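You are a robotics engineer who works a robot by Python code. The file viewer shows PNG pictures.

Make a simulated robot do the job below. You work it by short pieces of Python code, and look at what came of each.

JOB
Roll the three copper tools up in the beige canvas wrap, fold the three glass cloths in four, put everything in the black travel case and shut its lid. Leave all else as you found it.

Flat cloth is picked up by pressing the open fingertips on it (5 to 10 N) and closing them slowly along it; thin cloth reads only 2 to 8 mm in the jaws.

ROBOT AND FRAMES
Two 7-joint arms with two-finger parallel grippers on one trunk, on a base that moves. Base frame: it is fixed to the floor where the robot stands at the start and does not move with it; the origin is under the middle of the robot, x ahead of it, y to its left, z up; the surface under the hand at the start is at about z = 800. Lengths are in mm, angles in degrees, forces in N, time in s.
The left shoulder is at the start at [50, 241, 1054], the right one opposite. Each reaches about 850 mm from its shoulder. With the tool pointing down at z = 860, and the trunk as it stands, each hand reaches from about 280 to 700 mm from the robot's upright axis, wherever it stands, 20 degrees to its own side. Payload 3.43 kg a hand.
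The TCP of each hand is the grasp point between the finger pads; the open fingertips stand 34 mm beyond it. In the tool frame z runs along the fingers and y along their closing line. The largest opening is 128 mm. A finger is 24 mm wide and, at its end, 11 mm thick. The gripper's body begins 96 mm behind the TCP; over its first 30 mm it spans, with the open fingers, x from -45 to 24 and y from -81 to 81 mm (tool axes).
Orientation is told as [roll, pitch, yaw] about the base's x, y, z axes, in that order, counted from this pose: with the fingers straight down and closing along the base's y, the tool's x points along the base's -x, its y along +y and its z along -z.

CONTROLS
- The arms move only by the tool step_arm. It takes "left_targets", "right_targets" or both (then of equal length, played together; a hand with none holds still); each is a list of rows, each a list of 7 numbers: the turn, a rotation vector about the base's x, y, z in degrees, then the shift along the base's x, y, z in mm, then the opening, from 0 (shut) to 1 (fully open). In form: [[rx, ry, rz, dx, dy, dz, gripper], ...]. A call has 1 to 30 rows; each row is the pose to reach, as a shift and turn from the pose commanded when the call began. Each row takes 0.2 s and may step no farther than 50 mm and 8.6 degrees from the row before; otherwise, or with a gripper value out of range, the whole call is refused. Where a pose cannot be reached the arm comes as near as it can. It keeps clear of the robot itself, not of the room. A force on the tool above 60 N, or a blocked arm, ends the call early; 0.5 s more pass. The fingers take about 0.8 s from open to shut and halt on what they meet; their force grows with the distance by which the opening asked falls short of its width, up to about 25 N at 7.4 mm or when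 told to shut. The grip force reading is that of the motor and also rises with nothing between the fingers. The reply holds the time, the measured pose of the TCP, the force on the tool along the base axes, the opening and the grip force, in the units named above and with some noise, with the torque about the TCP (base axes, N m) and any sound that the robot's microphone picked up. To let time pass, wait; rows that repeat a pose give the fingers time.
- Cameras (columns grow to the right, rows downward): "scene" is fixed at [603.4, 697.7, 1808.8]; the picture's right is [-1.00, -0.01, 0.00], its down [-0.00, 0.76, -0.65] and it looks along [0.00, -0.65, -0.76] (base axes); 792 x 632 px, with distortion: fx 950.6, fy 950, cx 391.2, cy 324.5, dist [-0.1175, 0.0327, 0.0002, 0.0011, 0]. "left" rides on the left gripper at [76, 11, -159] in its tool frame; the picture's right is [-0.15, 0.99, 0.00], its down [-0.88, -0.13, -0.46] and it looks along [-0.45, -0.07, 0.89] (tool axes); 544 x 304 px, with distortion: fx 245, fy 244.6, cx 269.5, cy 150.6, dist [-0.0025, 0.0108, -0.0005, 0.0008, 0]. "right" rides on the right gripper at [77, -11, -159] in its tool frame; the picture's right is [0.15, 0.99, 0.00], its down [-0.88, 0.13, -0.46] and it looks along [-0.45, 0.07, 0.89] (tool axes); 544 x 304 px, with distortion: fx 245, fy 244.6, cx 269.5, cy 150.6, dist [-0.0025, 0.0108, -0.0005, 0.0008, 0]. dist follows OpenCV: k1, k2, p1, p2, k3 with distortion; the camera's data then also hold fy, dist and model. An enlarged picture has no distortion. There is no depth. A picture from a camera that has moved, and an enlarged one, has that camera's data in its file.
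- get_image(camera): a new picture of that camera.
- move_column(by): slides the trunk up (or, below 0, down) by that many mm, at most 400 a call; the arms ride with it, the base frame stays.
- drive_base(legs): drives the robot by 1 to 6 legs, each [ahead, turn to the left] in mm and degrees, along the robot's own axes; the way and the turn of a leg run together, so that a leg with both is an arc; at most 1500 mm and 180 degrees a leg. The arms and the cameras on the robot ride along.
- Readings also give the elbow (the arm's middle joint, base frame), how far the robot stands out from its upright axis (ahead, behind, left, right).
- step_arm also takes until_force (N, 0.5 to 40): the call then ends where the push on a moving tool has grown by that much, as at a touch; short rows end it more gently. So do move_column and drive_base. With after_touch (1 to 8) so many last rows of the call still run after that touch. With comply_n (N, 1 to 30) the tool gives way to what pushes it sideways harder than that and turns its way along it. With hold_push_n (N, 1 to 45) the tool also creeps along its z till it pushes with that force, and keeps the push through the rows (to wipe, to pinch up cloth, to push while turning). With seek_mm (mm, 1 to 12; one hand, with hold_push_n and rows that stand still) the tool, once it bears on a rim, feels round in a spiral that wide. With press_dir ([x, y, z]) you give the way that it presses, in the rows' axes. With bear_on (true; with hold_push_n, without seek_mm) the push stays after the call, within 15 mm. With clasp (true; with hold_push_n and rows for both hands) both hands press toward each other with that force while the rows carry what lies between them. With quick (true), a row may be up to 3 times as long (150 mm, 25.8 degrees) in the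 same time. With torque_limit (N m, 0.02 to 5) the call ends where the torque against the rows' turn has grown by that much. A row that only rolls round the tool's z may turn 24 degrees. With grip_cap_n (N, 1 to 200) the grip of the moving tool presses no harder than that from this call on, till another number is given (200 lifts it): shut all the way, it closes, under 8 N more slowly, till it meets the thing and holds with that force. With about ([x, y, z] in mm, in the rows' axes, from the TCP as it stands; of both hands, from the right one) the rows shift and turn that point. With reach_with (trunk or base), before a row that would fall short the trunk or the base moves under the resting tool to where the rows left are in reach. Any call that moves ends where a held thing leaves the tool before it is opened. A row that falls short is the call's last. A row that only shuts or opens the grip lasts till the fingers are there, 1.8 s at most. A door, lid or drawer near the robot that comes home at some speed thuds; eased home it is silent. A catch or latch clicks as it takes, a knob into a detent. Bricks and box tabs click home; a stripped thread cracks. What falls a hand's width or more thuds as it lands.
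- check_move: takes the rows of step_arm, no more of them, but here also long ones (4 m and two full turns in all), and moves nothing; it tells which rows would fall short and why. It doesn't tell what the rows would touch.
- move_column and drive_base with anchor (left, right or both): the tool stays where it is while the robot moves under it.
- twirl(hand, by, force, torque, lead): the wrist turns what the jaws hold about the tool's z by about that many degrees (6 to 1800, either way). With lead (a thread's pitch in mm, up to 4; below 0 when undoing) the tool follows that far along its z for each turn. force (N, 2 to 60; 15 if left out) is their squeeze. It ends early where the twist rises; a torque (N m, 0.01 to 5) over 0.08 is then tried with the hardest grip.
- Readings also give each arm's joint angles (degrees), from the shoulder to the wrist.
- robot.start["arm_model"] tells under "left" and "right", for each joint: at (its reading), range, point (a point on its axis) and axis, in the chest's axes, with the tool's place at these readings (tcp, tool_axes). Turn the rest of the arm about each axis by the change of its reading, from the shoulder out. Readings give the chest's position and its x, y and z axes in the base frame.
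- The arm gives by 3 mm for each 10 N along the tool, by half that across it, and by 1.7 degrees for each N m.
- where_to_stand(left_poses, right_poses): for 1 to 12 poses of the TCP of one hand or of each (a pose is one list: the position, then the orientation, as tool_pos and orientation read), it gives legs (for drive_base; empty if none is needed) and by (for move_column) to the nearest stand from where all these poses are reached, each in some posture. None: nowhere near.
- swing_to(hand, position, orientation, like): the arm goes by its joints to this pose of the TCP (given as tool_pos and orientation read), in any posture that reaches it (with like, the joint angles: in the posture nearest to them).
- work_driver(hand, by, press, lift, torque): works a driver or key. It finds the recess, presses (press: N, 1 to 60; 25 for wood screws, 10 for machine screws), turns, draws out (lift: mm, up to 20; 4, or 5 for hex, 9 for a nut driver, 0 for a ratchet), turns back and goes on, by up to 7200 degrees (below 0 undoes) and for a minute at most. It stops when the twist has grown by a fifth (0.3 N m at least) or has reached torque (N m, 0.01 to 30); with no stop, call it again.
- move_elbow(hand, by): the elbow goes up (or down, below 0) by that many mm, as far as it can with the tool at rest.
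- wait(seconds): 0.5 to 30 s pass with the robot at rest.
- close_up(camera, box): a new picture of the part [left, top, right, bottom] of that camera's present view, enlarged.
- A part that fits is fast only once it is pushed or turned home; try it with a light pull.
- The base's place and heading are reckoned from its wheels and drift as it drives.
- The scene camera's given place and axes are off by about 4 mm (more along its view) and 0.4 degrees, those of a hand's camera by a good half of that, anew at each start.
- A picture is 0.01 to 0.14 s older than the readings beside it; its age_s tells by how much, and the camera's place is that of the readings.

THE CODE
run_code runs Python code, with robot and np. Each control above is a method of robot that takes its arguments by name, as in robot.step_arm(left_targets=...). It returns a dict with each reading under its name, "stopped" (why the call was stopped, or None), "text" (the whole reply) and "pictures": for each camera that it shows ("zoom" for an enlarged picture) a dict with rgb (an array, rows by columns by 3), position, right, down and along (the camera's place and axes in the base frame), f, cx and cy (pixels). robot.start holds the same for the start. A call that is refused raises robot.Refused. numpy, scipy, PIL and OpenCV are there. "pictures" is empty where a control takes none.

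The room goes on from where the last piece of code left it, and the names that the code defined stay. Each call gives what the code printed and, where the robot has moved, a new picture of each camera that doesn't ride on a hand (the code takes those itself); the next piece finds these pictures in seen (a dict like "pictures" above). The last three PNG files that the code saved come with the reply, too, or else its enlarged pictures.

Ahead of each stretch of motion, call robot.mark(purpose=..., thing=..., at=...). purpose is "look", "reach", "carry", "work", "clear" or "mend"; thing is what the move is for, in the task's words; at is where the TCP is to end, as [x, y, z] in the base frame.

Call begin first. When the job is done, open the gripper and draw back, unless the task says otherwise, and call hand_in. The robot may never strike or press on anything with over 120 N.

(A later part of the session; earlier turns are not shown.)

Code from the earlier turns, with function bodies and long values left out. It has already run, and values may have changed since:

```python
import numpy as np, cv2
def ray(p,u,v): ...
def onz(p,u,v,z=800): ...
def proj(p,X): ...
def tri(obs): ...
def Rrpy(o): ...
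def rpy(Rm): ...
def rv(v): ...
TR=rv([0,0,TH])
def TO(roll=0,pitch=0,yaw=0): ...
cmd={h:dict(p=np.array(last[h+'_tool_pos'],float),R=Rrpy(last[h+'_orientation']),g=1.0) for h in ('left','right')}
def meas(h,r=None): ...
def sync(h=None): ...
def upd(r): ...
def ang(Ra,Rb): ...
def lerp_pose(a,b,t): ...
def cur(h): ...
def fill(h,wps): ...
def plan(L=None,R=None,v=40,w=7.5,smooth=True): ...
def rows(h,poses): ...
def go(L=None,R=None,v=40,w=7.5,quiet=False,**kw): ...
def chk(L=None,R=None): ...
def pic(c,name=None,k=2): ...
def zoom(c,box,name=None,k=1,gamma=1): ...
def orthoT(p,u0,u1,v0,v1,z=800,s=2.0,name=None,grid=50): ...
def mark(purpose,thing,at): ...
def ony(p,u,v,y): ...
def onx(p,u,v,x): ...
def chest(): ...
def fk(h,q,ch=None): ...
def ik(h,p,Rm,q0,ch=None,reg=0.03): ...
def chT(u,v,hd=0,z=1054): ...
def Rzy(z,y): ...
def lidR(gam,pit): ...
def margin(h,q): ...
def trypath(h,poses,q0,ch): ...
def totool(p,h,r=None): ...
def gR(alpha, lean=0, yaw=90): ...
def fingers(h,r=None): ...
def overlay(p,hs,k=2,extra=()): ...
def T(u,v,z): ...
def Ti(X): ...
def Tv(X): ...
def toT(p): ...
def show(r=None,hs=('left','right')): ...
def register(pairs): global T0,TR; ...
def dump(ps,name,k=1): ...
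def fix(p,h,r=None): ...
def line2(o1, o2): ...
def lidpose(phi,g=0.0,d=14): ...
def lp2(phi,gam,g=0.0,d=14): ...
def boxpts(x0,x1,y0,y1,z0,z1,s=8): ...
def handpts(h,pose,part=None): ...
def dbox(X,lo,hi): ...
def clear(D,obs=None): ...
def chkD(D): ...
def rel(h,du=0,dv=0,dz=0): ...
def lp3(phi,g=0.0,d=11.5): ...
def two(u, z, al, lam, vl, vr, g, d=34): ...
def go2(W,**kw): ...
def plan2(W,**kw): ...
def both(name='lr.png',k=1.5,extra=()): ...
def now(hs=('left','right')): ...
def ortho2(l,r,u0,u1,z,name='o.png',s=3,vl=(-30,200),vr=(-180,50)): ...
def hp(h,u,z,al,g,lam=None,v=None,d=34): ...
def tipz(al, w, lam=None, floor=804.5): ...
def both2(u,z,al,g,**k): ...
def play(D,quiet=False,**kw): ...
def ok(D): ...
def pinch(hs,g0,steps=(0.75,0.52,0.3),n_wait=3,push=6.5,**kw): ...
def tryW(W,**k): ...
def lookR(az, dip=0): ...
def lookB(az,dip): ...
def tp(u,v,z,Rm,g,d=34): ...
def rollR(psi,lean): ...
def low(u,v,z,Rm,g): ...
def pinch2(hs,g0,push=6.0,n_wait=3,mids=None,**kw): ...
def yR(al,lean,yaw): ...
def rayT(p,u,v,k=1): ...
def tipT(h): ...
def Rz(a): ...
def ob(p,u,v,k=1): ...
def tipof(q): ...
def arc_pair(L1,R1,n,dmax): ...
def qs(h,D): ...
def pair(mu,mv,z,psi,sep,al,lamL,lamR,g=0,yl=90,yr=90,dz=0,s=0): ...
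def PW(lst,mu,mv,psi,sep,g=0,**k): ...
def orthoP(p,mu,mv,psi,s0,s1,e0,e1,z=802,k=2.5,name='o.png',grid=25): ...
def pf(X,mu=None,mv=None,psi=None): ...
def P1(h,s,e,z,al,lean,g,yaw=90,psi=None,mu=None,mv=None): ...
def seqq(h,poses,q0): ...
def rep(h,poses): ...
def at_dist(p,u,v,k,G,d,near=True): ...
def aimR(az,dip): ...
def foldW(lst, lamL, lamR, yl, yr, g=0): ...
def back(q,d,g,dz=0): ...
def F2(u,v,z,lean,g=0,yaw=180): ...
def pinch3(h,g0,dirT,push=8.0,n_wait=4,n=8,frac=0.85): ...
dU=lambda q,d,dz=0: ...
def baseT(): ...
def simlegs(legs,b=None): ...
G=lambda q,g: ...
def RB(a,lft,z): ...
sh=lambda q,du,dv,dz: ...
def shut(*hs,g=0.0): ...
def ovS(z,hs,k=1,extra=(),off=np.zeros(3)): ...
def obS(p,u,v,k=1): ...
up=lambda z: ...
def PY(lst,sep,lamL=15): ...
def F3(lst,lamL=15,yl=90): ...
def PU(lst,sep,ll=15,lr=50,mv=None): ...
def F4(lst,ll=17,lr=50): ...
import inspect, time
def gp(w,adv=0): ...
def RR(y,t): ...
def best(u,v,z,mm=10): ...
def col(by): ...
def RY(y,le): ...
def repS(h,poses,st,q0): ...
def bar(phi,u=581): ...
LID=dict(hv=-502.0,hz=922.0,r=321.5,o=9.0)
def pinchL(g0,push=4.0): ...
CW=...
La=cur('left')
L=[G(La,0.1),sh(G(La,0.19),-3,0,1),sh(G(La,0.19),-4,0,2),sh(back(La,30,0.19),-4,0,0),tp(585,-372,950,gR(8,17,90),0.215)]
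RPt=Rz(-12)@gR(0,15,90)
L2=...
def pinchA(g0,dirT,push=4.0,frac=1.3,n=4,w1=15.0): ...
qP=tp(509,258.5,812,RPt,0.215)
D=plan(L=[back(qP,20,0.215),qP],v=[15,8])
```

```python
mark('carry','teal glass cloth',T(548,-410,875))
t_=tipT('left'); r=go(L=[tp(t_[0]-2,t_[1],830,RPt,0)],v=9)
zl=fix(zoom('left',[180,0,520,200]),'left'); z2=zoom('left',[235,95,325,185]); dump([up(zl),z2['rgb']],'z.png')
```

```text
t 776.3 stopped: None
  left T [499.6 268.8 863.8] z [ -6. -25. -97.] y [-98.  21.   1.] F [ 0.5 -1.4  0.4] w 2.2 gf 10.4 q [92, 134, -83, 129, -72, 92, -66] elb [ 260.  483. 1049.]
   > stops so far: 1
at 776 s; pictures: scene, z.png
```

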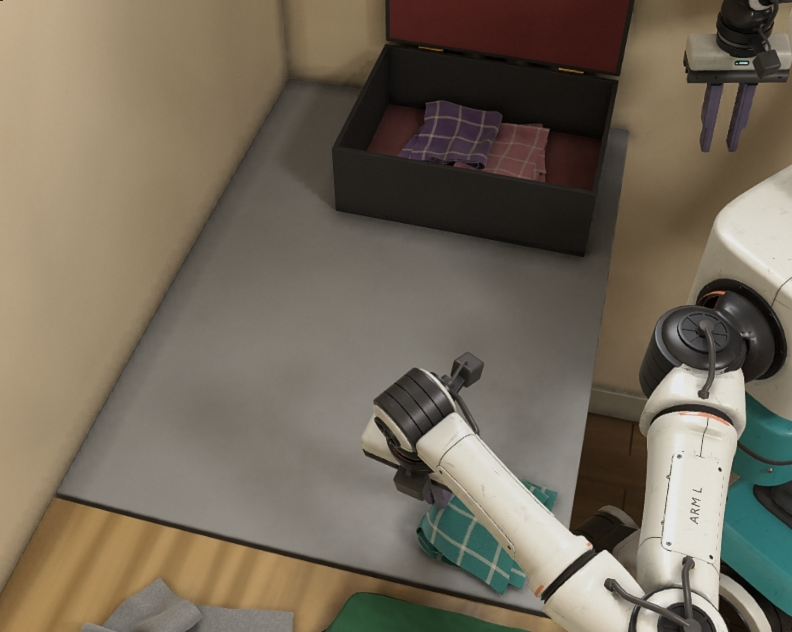

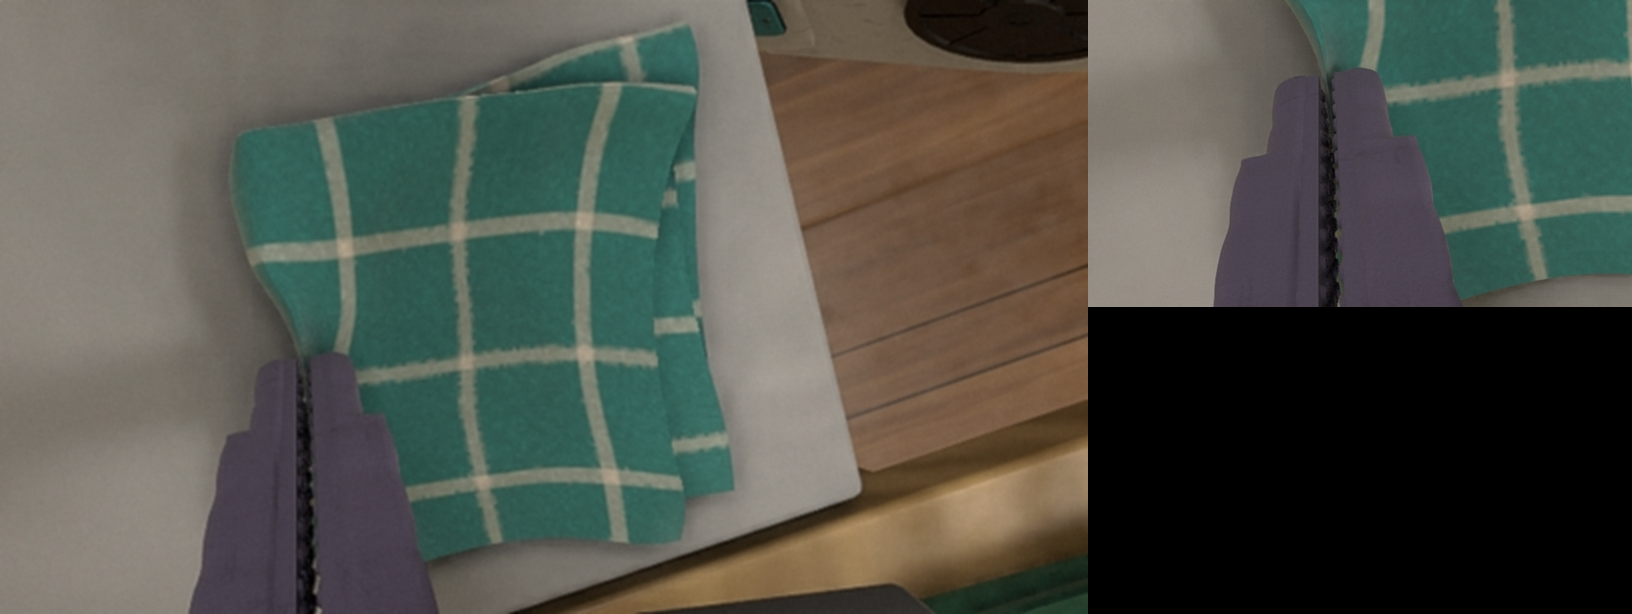

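```python
mark('mend','teal glass cloth',T(500,268,840))
L=[tp(t_[0]-4,t_[1]+0.5,815,RPt,0),tp(t_[0]-5,t_[1]+1,808,RPt,0),tp(t_[0]-5,t_[1]+1,809,RPt,0.12),tp(t_[0],t_[1],812,RPt,0.2),tp(t_[0]+3,t_[1]+2,824,RPt,0.26),tp(t_[0]+3,t_[1]+5,840,RPt,0.32)]
D=plan(L=L,v=[9,8,8,8,13,16])
if ok(D):
    r=play(D); time.sleep(1)
    zl=fix(zoom('left',[180,0,520,200]),'left'); orthoT(zl,340,560,160,360,812,4,'o.png',20)
```

```text
t 778.2 stopped: None
  left T [504.6 273.6 874.2] z [ -6. -25. -97.] y [-98.  21.   1.] F [-0.1 -0.8 -1.9] w 40.7 gf 0.1 q [93, 133, -81, 127, -71, 94, -66] elb [ 264.  483. 1050.]
   > stops so far: 1
at 778 s; pictures: scene, o.png
```

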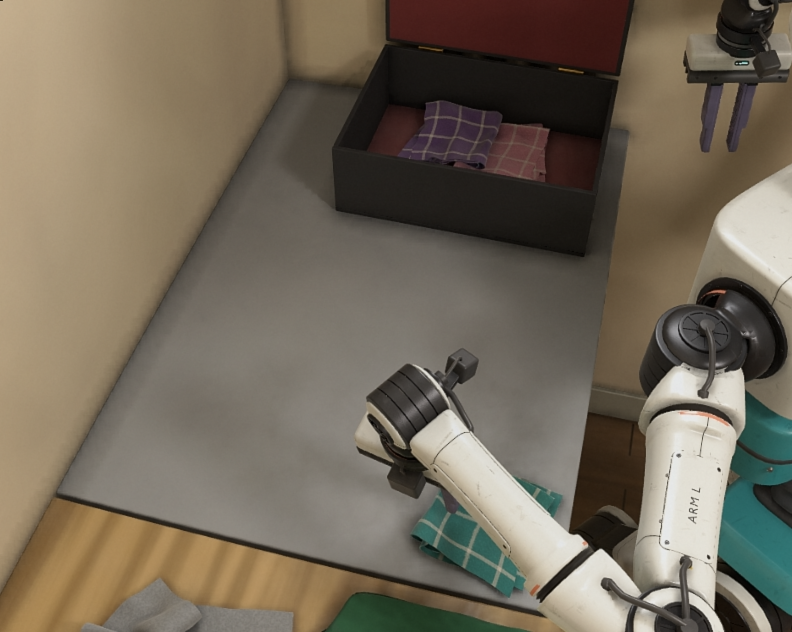

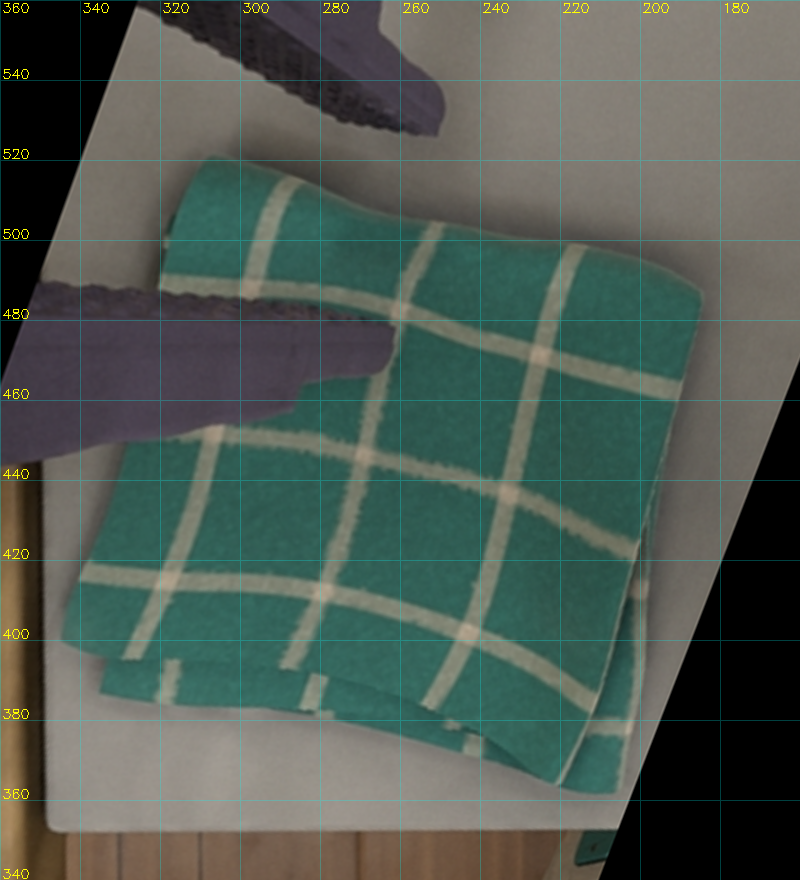

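```python
def pinchB(g0,dirT,push=6.0,frac=1.15,n=5,w1=15.0,nw=5):
    w0=128*g0; d=TR@np.array(dirT,float); rw=[[0,0,0,0,0,0,float(g0)]]*nw
    for i in list(range(1,n+1))+[n,n]:
        w=w0+(w1-w0)*i/n; rw.append([0,0,0,*map(float,d*(w0-w)/2*frac),float(w/128)])
    r=upd(robot.step_arm(left_targets=rw,hold_push_n=push,press_dir=[0,0,-1])); show(r,('left',))
    sync('left'); cmd['left']['p']=cmd['left']['p']+np.array([0,0,-2.5]); cmd['left']['g']=w1/128
    return shut('left')
RPt=Rz(-12)@gR(-1,11,90); qP=tp(490,262,807,RPt,0.32)
D=plan(L=[back(qP,16,0.32),qP],v=[14,8])
if ok(D):
    r=play(D); r=pinchB(0.32,(-0.978,0.208,0)); time.sleep(0.5)
    zl=fix(zoom('left',[180,0,520,200],'z.png',2),'left')
```

```text
t 779.5 stopped: None
  left T [492.  268.7 841.5] z [ -6. -18. -98.] y [-98.  21.   2.] F [-0.6 -0.1 -0.4] w 40.7 gf 0.1 q [90, 134, -86, 132, -77, 89, -63] elb [ 261.  484. 1056.]
   > stops so far: 1
t 782.0 stopped: None
  left T [478.4 271.4 838.5] z [ -6. -18. -98.] y [-98.  21.   2.] F [ 1.2 -2.2  6. ] w 13.7 gf 1.0 q [90, 136, -87, 135, -77, 89, -64] elb [ 244.  483. 1057.]
   > stops so far: 1
t 783.0 stopped: None
  left T [477.3 271.6 838.7] z [ -6. -18. -98.] y [-98.  21.   2.] F [ 0.1 -0.1  6.1] w 4.3 gf 15.7 q [90, 137, -87, 135, -77, 88, -64] elb [ 242.  483. 1057.]
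   > stops so far: 1
at 783 s; pictures: scene, z.png
```

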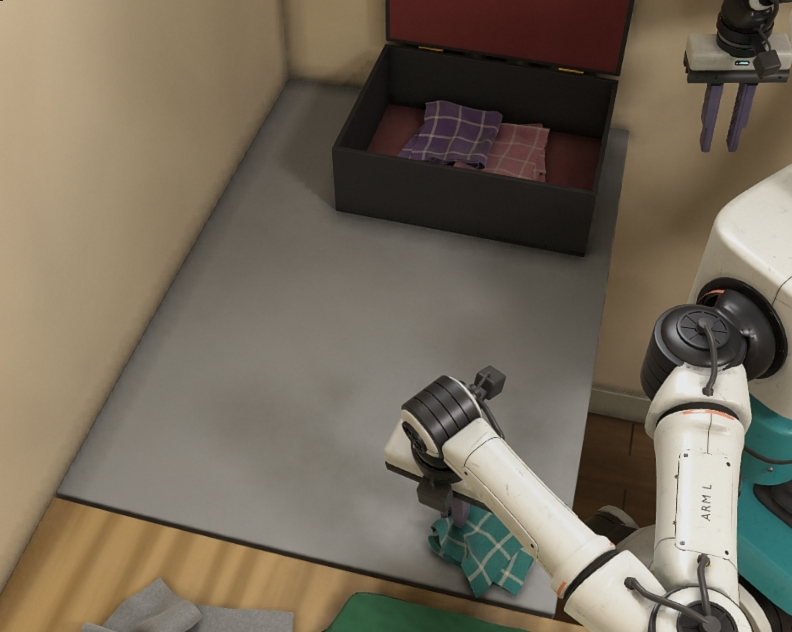

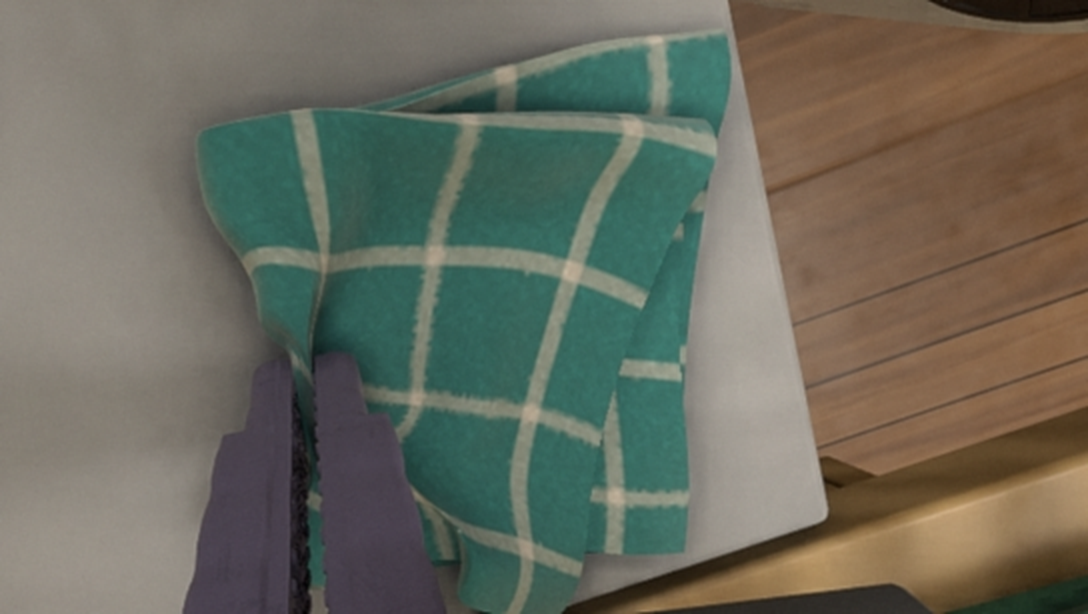

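```python
zs=zoom('scene',[410,480,560,610],'z.png',1.4); l=fix(pic('left','l.png',2),'left')
```

```text
at 783 s; pictures: z.png, l.png
```

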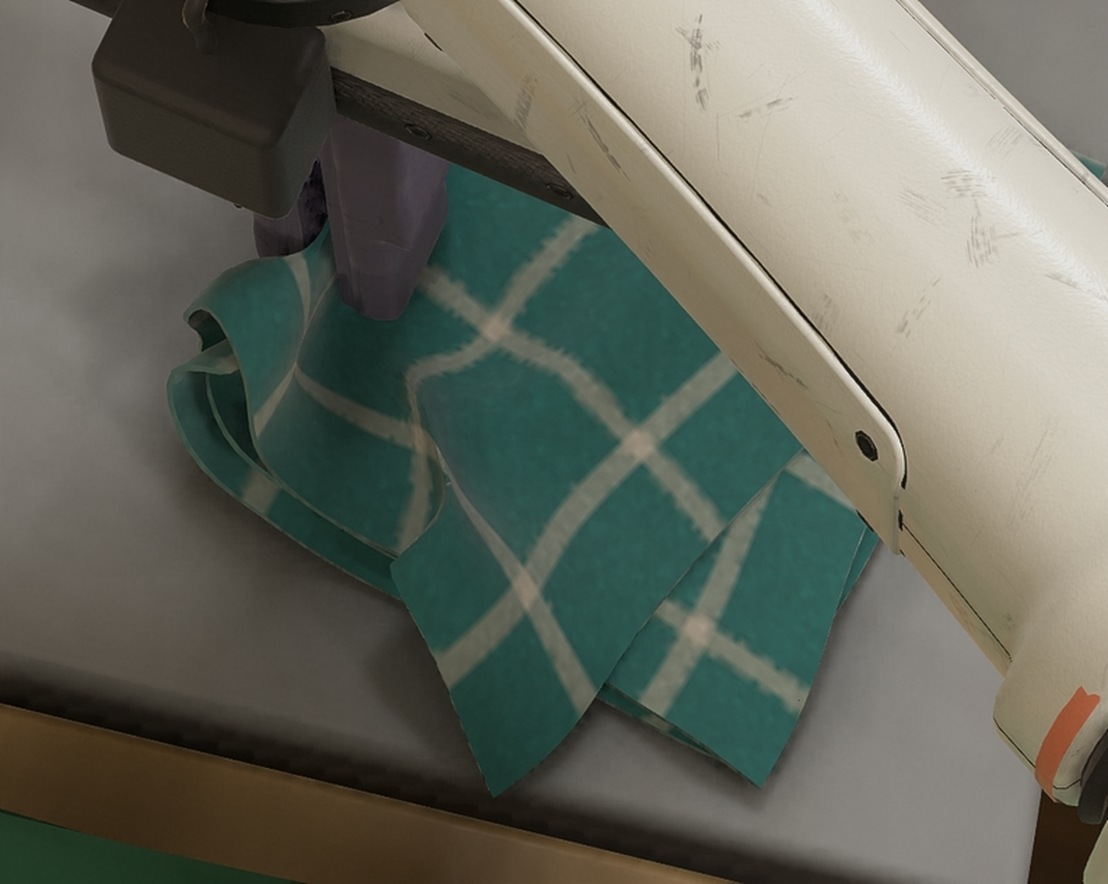

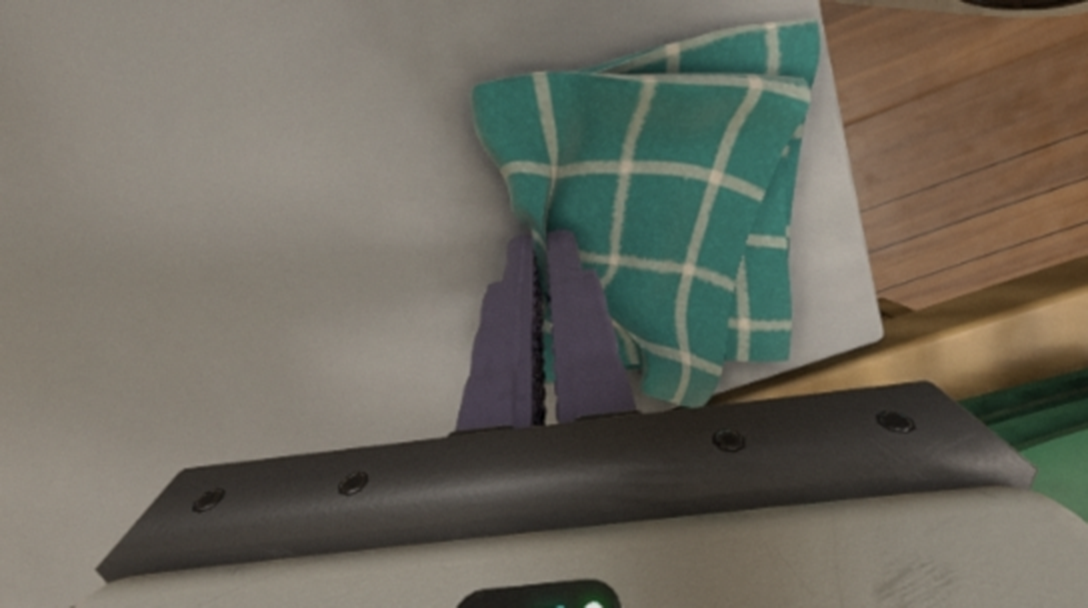

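```python
mark('carry','teal glass cloth',T(548,-410,875))
t_=tipT('left')
L=[tp(t_[0]+3,t_[1]-1,828,RPt,0),tp(485,235,900,Rz(-10)@gR(0,15,90),0),tp(495,140,975,Rz(-6)@gR(3,20,90),0),tp(500,0,1040,Rz(-3)@gR(5,22,90),0),tp(490,-160,1072,gR(3,18,90),0),tp(465,-330,1070,gR(0,15,90),0),tp(450,-400,1020,gR(-2,14,90),0)]
D=plan(L=L,v=[12,20,28,34,36,34,22]); clear(D); qs('left',D)
if ok(D):
    r=play(D); time.sleep(2); l,rr=both()
```

```text
32 rows {'hands': (85.2, 30), 'lf-table': (8.6, 0), 'lb-lid': (44.5, 31)}
left 0.0 3.0 [108.  -9. -70.  38. -90. 101.   0.] [ 437.  -62. 1158.]
t 790.6 stopped: None
  left T [ 450.  -391.4 1052.6] z [ -3. -25. -97.] y [-100.   -0.    3.] F [-0.  -0.2 -0.5] w 3.6 gf 25.1 q [112, -8, -79, 39, -80, 97, 1] elb [ 437.  -54. 1170.]
   > stops so far: 1
at 792 s; pictures: scene, lr.png
```

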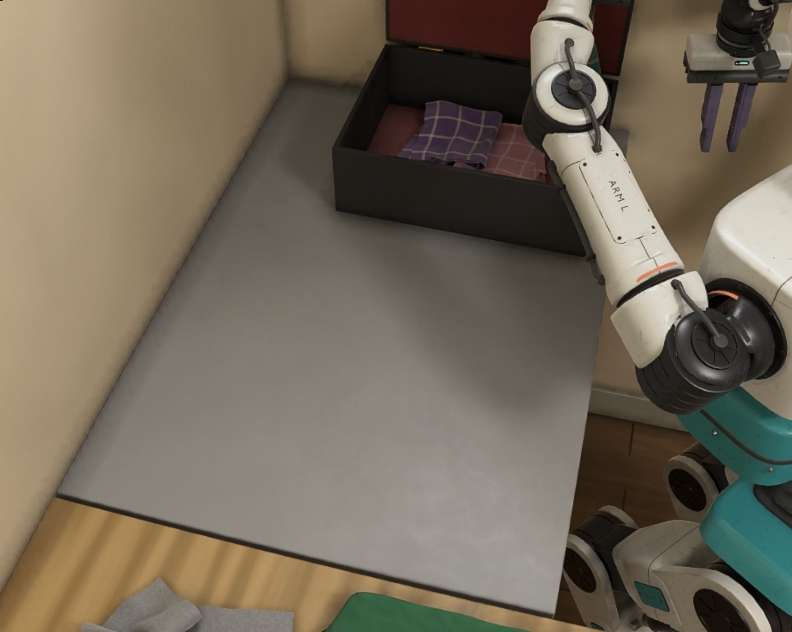

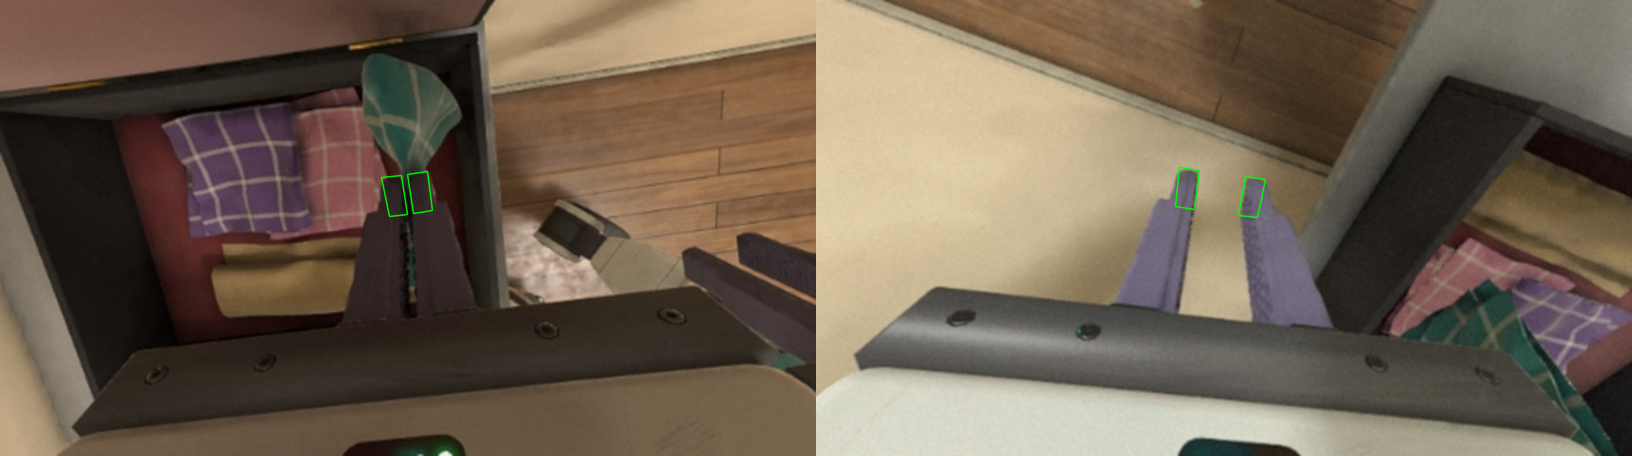

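```python
zr=zoom('right',[380,170,544,304],'r.png',2,0.6); zl2=fix(zoom('left',[90,30,330,170],'z.png',2.2,0.7),'left')
zs=zoom('scene',[390,80,520,180],'o.png',1.3,0.7)
```

```text
at 792 s; pictures: r.png, z.png, o.png
```

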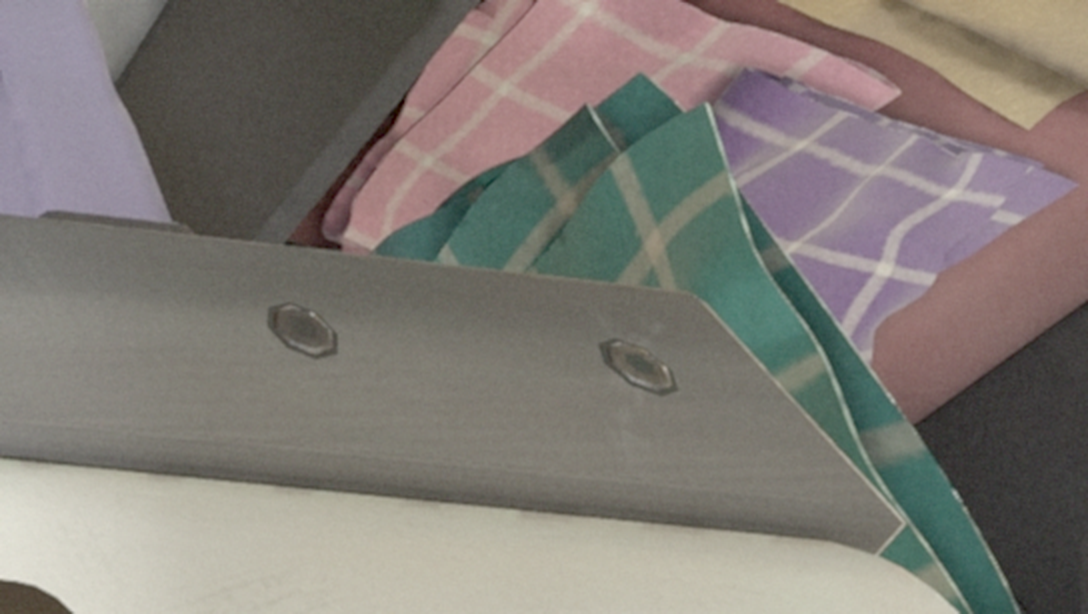

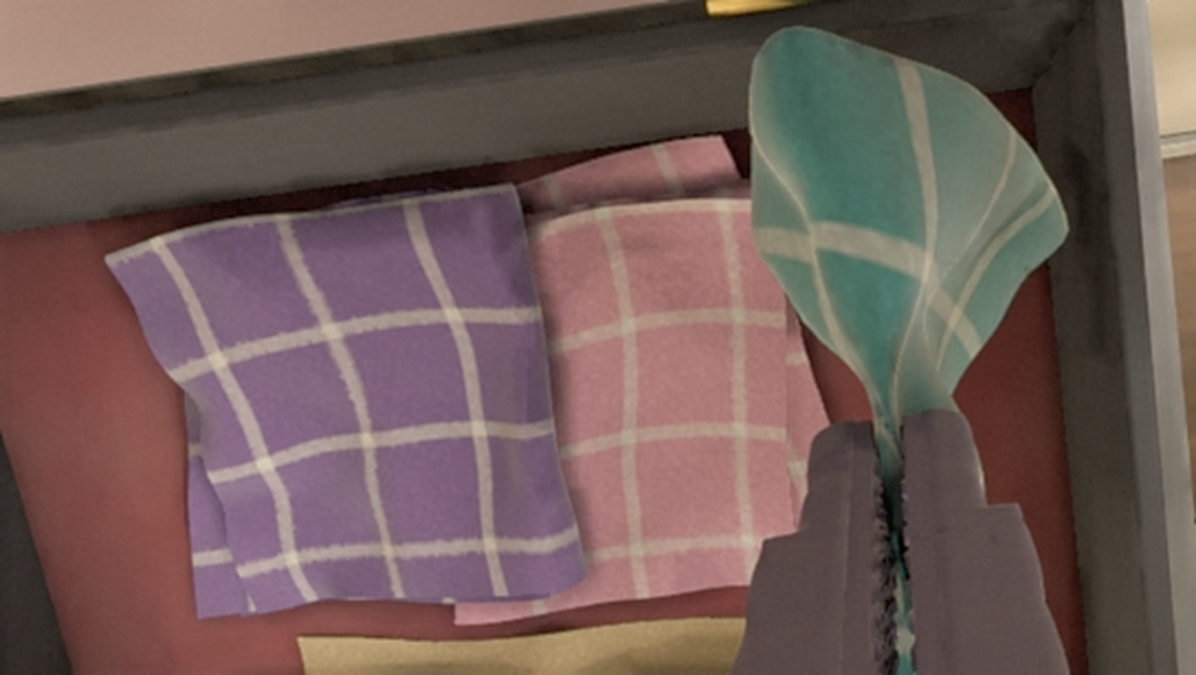

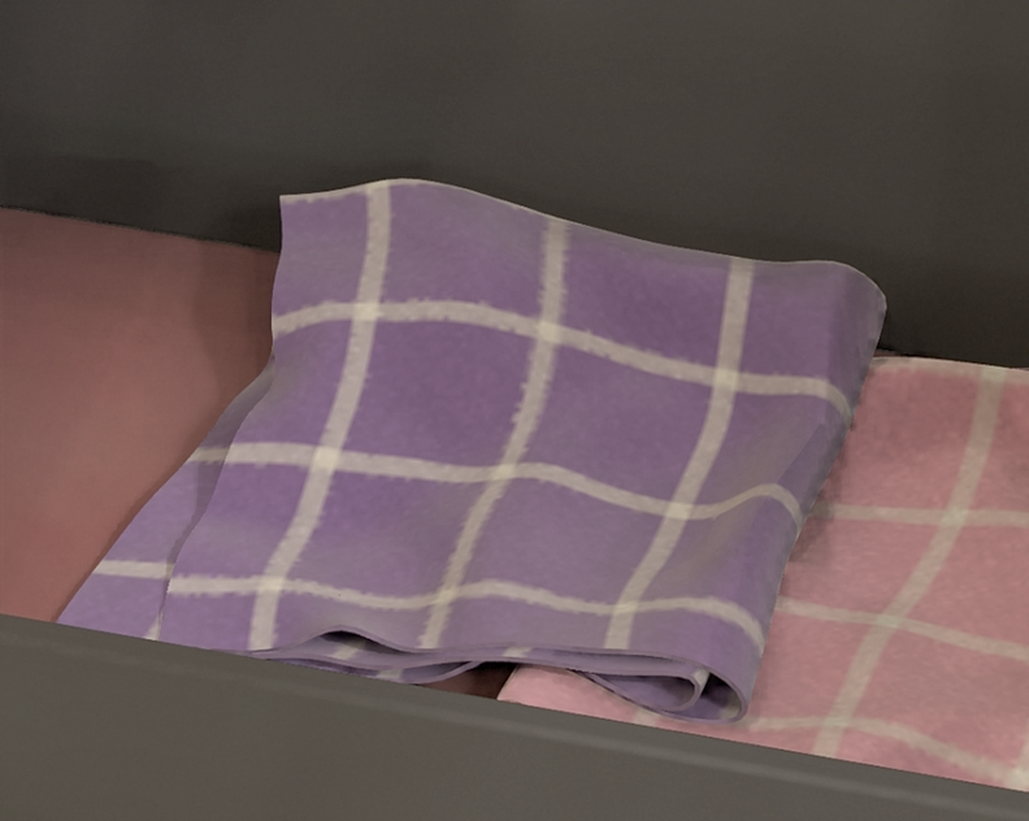

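```python
for n,(a,b) in {'corner':((107,258),(281,196)),'e1':((155,242),(378,184)),'e2':((283,217),(556,222)),'e3':((410,202),(742,260)),'x11':((217,360),(367,312)),'x21':((331,331),(547,328)),'x31':((456,316),(726,378)),'x12':((265,464),(324,460)),'x22':((366,439),(507,471)),'x32':((479,429),(679,511)),'x13':((292,558),(271,584))}.items():
    print(n,tri([ob(zl2,*a,2.2),obS(zs,*b,1.3)]))
```

```text
corner (array([ 688.5, -480.1,  836.4]), [1.9, 1.9])
e1 (array([ 668. , -481.8,  842.3]), [2.3, 2.3])
e2 (array([ 629.2, -484.4,  837.3]), [2.0, 2.0])
e3 (array([ 588.8, -483.5,  835.6]), [2.3, 2.3])
x11 (array([ 661.6, -444.1,  837. ]), [2.0, 2.0])
x21 (array([ 623.3, -448.1,  836.8]), [1.6, 1.6])
x31 (array([ 584.3, -447.4,  831.5]), [1.5, 1.5])
x12 (array([ 662.1, -408.6,  824.4]), [1.6, 1.6])
x22 (array([ 624.3, -412.1,  826.6]), [2.2, 2.2])
x32 (array([ 586.9, -410.1,  824.6]), [1.8, 1.8])
x13 (array([ 665.1, -374.5,  817.2]), [1.4, 1.4])
at 792 s; pictures: none, as the robot has not moved
```

```python
VV=-408
L=[tp(424,VV,975,gR(-4,14,90),0),tp(416,VV,940,gR(-5,14,90),0),tp(440,VV,920,gR(-5,14,90),0),tp(485,VV,902,gR(-5,14,90),0),tp(522,VV,878,gR(-5,15,90),0),tp(543,VV,858,gR(-5,15,90),0),tp(552,VV,845,gR(-6,15,90),0)]
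D=plan(L=L,v=[18,13,11,13,13,10,6]); clear(D,CW); qs('left',D)
if ok(D):
    r=play(D); time.sleep(1)
    l,rr=both(); zl=fix(zoom('left',[190,0,500,210],'z.png',2,0.7),'left')
```

```text
23 rows {'hands': (65.6, 5), 'lb-lid': (38.6, 2), 'lf-near': (19.8, 5), 'lf-floor': (32.8, 22)}
left 0.0 15.3 [ 94.  -6. -84.  25. -83.  83. -19.] [ 461.  -63. 1076.]
t 796.6 stopped: None
  left T [ 553.3 -399.   877.7] z [ -9. -26. -96.] y [-100.   -0.   10.] F [ 0.9 -1.3  0.3] w 3.6 gf 24.8 q [94, -5, -84, 28, -84, 83, -17] elb [ 466.  -59. 1076.]
   > stops so far: 1
at 797 s; pictures: scene, lr.png, z.png
```

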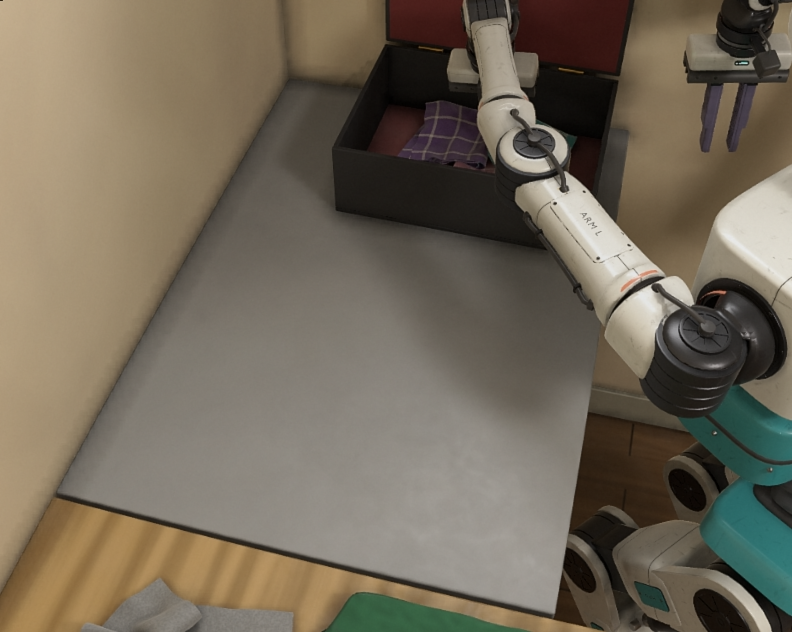

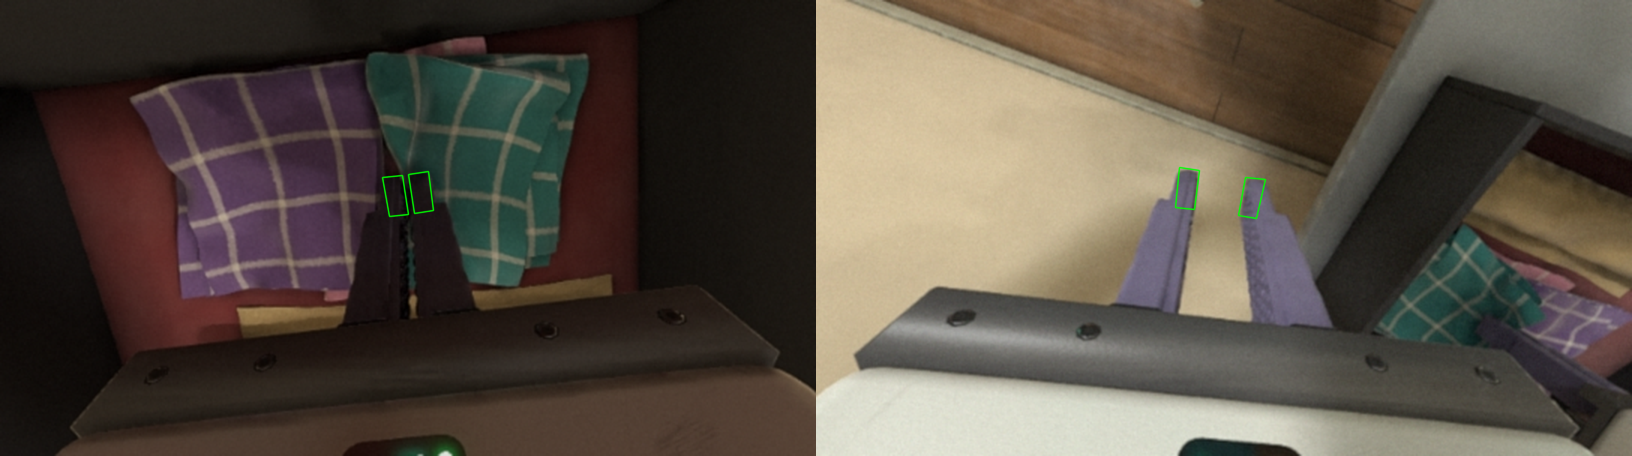

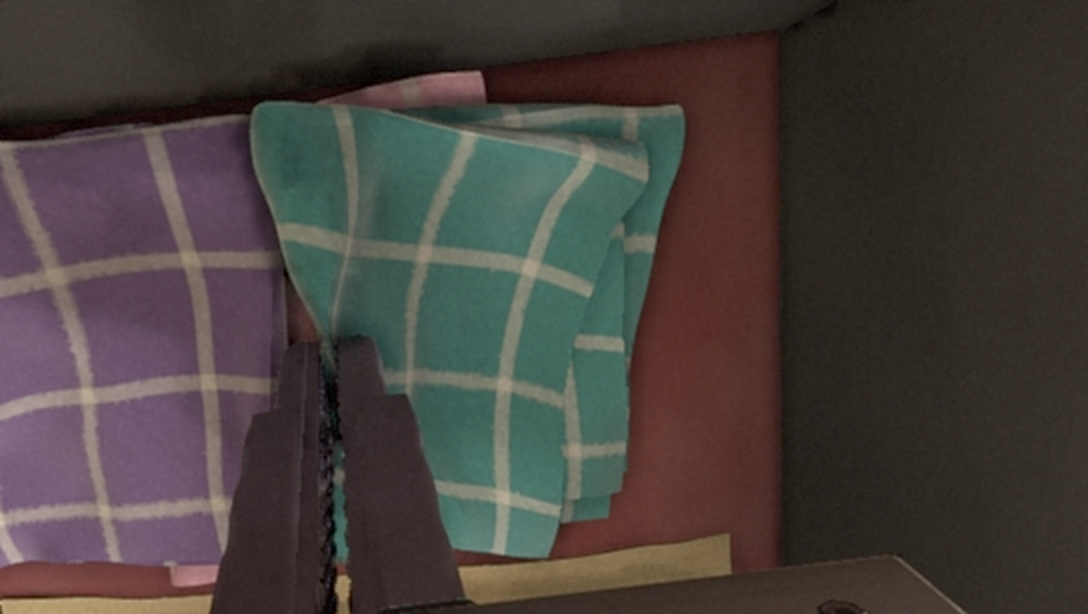

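```python
La=sh(cur('left'),0,0,-4)
L=[G(La,0.1),G(La,0.22),sh(G(La,0.24),1,0,1),sh(back(La,32,0.24),4,0,0),tp(575,-378,945,gR(2,17,90),0.22)]
D=plan(L=L,v=[10,10,10,16,30]); clear(D,CW)
if ok(D):
    mark('clear','teal glass cloth',L[-1][0]); r=play(D); time.sleep(1.5)
    l=fix(pic('left'),'left'); zl=fix(zoom('left',[130,0,470,200],'z.png',2.4,0.7),'left')
    orthoT(zl,400,740,-520,-230,825,3.0,'o.png',20)
```

```text
8 rows {'hands': (196.8, 7), 'lf-floor': (27.3, 1), 'lb-lid': (42.2, 0)}
t 799.1 stopped: None
  left T [ 572.6 -367.8  977.9] z [  3. -29. -96.] y [-100.   -0.   -3.] F [-0.7 -0.1 -0.2] w 28.6 gf 0.1 q [103, 4, -84, 44, -85, 88, -10] elb [ 496.  -17. 1127.]
   > stops so far: 1
at 799 s; pictures: scene, z.png, o.png
```

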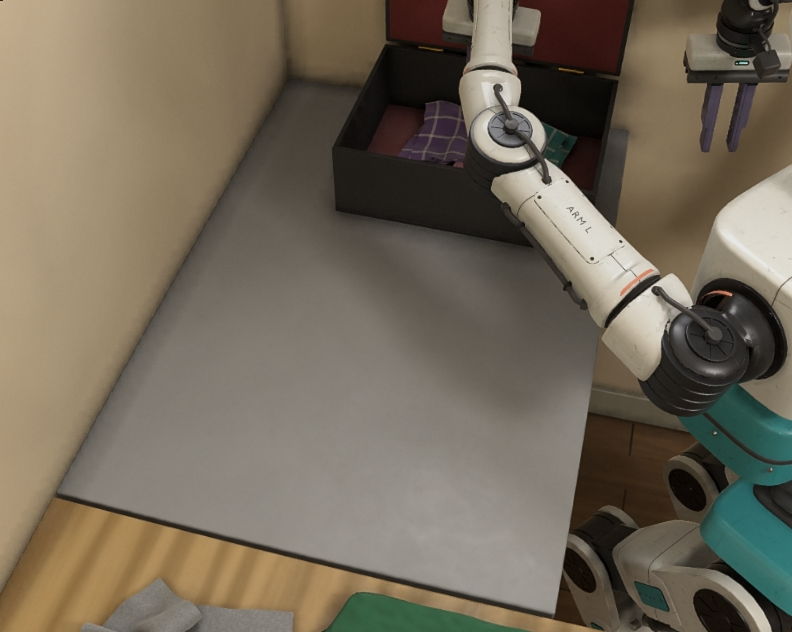

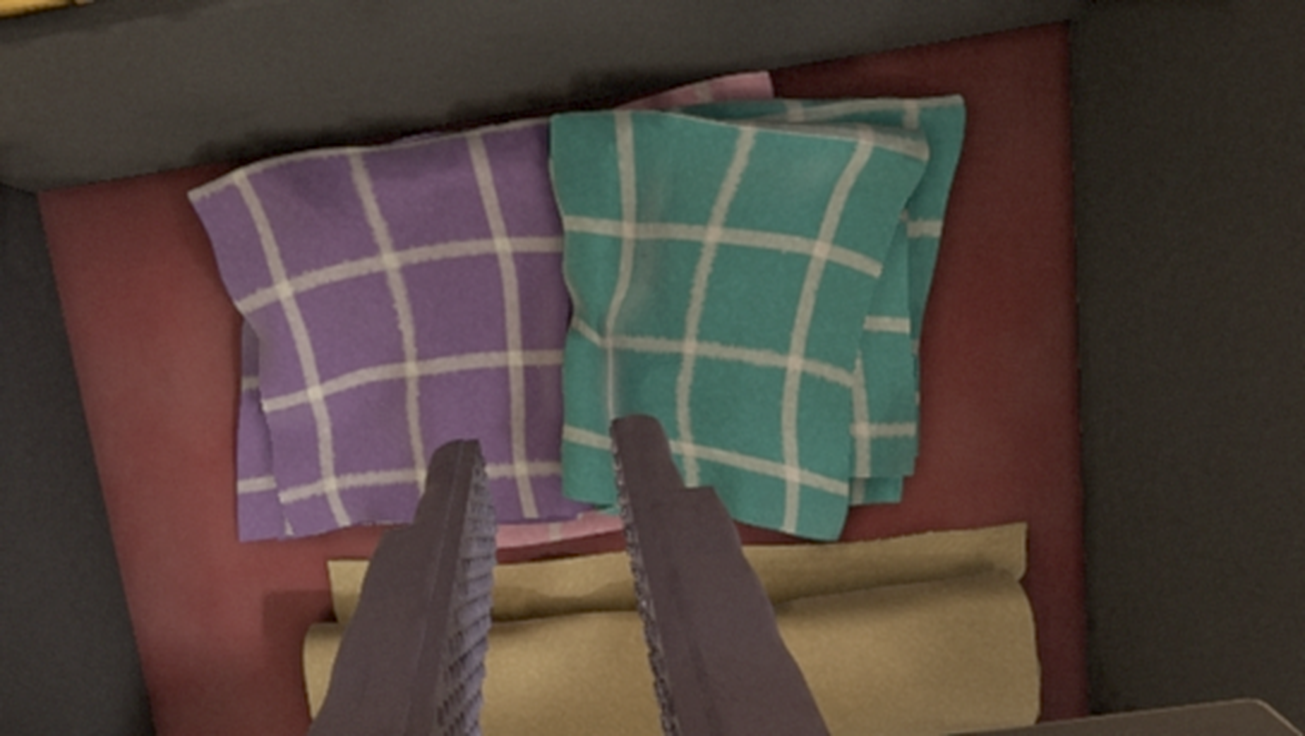

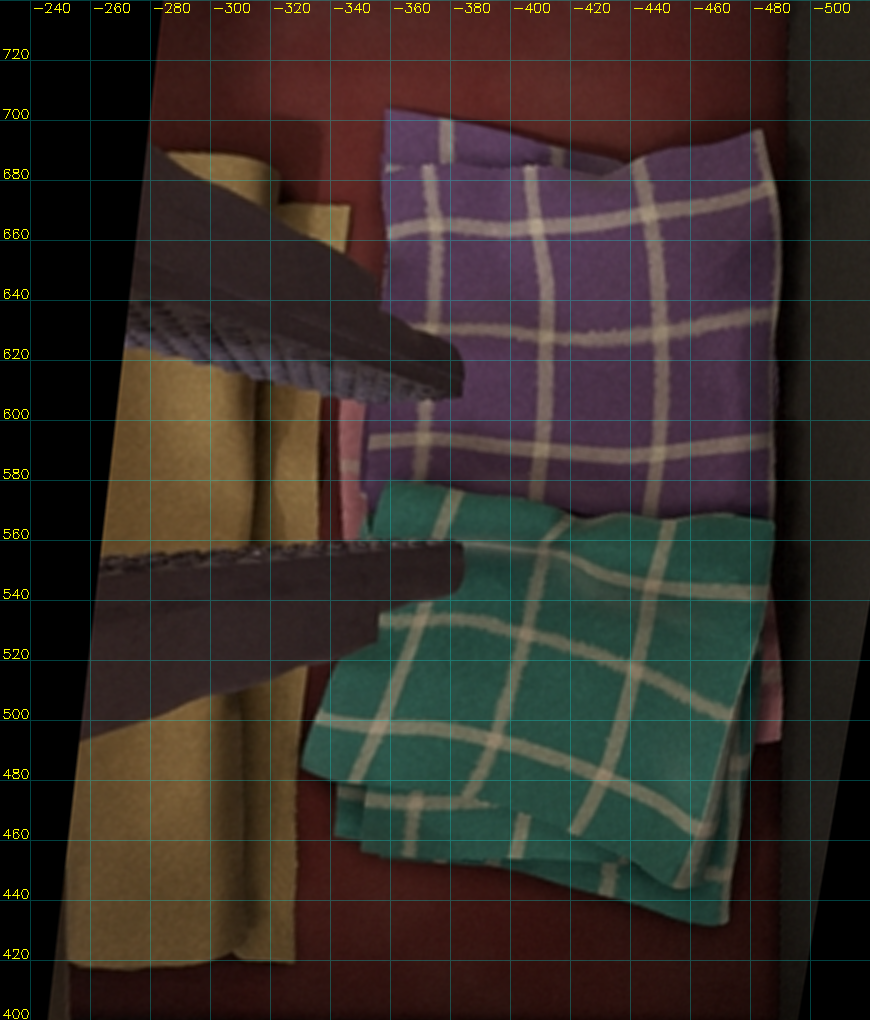

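```python
zr=fix(zoom('right',[380,135,544,255],'r.png',2.2,0.6),'right')
```

```text
at 799 s; pictures: r.png
```

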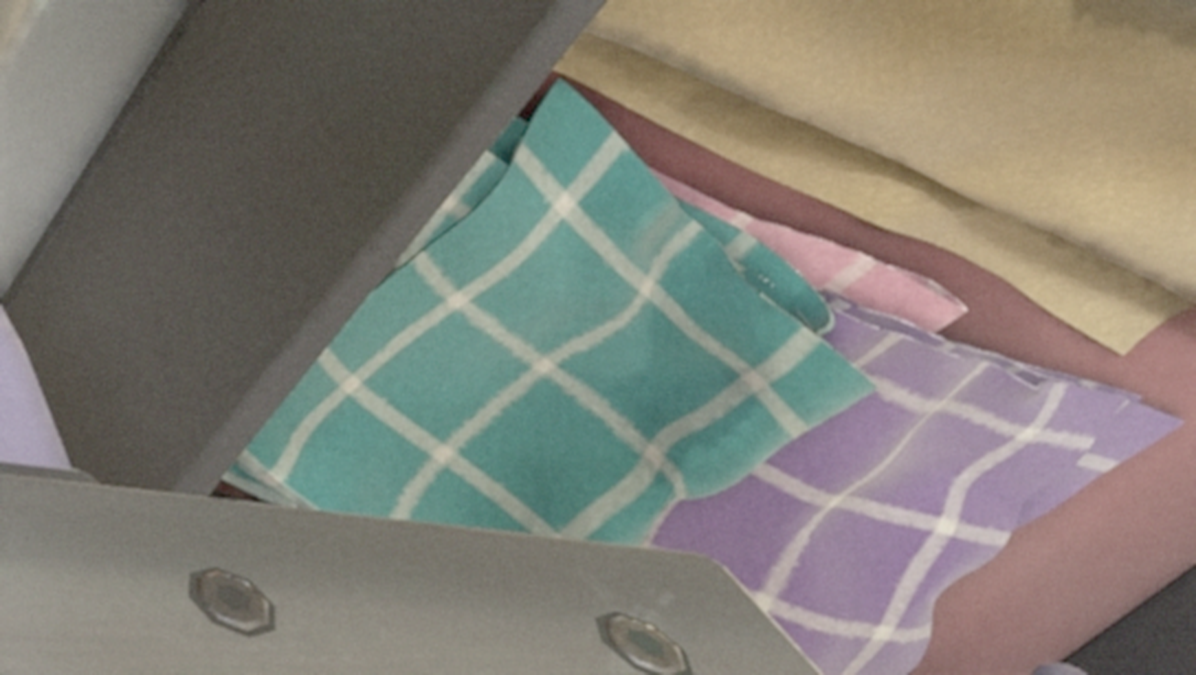

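```python
for n,(a,b) in {'corner':((837,540),(562,79)),'x11':((793,476),(565,203)),'x12':((796,363),(457,300)),'x13':((822,250),(351,383)),'x22':((692,348),(545,366)),'x23':((715,234),(445,452)),'x32':((608,343),(657,451)),'x31':((612,440),(755,380)),'loopL':((565,497),(875,385)),'loop2':((575,322),(683,497)),'loop1':((564,433),(808,428))}.items():
    print(n,tri([ob(zl,*a,2.4),ob(zr,*b,2.2)]))
```

```text
corner (array([ 481.3, -326.7,  810.4]), [1.0, 1.0])
x11 (array([ 497.2, -354.7,  822.3]), [0.5, 0.5])
x12 (array([ 492.2, -394.3,  821. ]), [0.4, 0.4])
x13 (array([ 480.6, -430.8,  823.8]), [0.3, 0.3])
x22 (array([ 527.8, -404.6,  822.3]), [0.5, 0.5])
x23 (array([ 516.6, -440.5,  828.5]), [0.7, 0.7])
x32 (array([ 557.1, -409.2,  840.6]), [1.1, 1.1])
x31 (array([ 560.1, -376.8,  843. ]), [1.4, 1.4])
loopL (array([ 577.7, -361.3,  852.5]), [0.8, 0.8])
loop2 (array([ 567. , -416.9,  847.5]), [1.3, 1.3])
loop1 (array([ 575.5, -381.6,  850.2]), [1.5, 1.5])
at 799 s; pictures: none, as the robot has not moved
```

```python
LID.update(hv=-504.5)
CW2=dict(CW); CW2['lid']=([384,-532,920],[772,-504,1215]); CW2['rwall']=([-900,-700,0],[1100,-545,2500])
Rl=lidR(79,0); b90=Ti(bar(90,578)); print(b90)
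qg=(T(*b90)-Rl[:,2]*14,Rl,0.2)
L1=[tp(575,-335,1030,gR(2,32,68),0.22),tp(577,-345,1140,gR(1,56,32),0.22),tp(578,-385,1215,gR(0,74,8),0.22)]
D=plan(L=L1,v=32,w=7.5); clear(D,CW2); qs('left',D)
if ok(D):
    mark('reach','handle of the black travel case',qg[0]); r=play(D)
    lA=fix(pic('left'),'left'); c=proj(toT(lA),b90)[0]; print(c)
    zA=fix(zoom('left',[c[0]-100,c[1]-56,c[0]+100,c[1]+56]),'left')
    dump([overlay(lA,['left'],1.4,(T(*b90),)),up(zA)],'z.png')
```

```text
[ 578.  -513.5 1243.5]
14 rows {'hands': (184.6, 7)}
left 0.0 29.4 [100.  32. -61.  79. -87.  52. -81.] [ 561.  118. 1114.]
t 802.3 stopped: None
  left T [ 576.6 -351.6 1224.6] z [ -0. -96. -27.] y [-14.  27. -95.] F [ 0.6 -0.6  0.4] w 28.6 gf 0.2 q [101, 32, -62, 80, -87, 51, -81] elb [ 561.  120. 1115.]
   > stops so far: 1
[222.5  96.7]
at 802 s; pictures: scene, z.png
```

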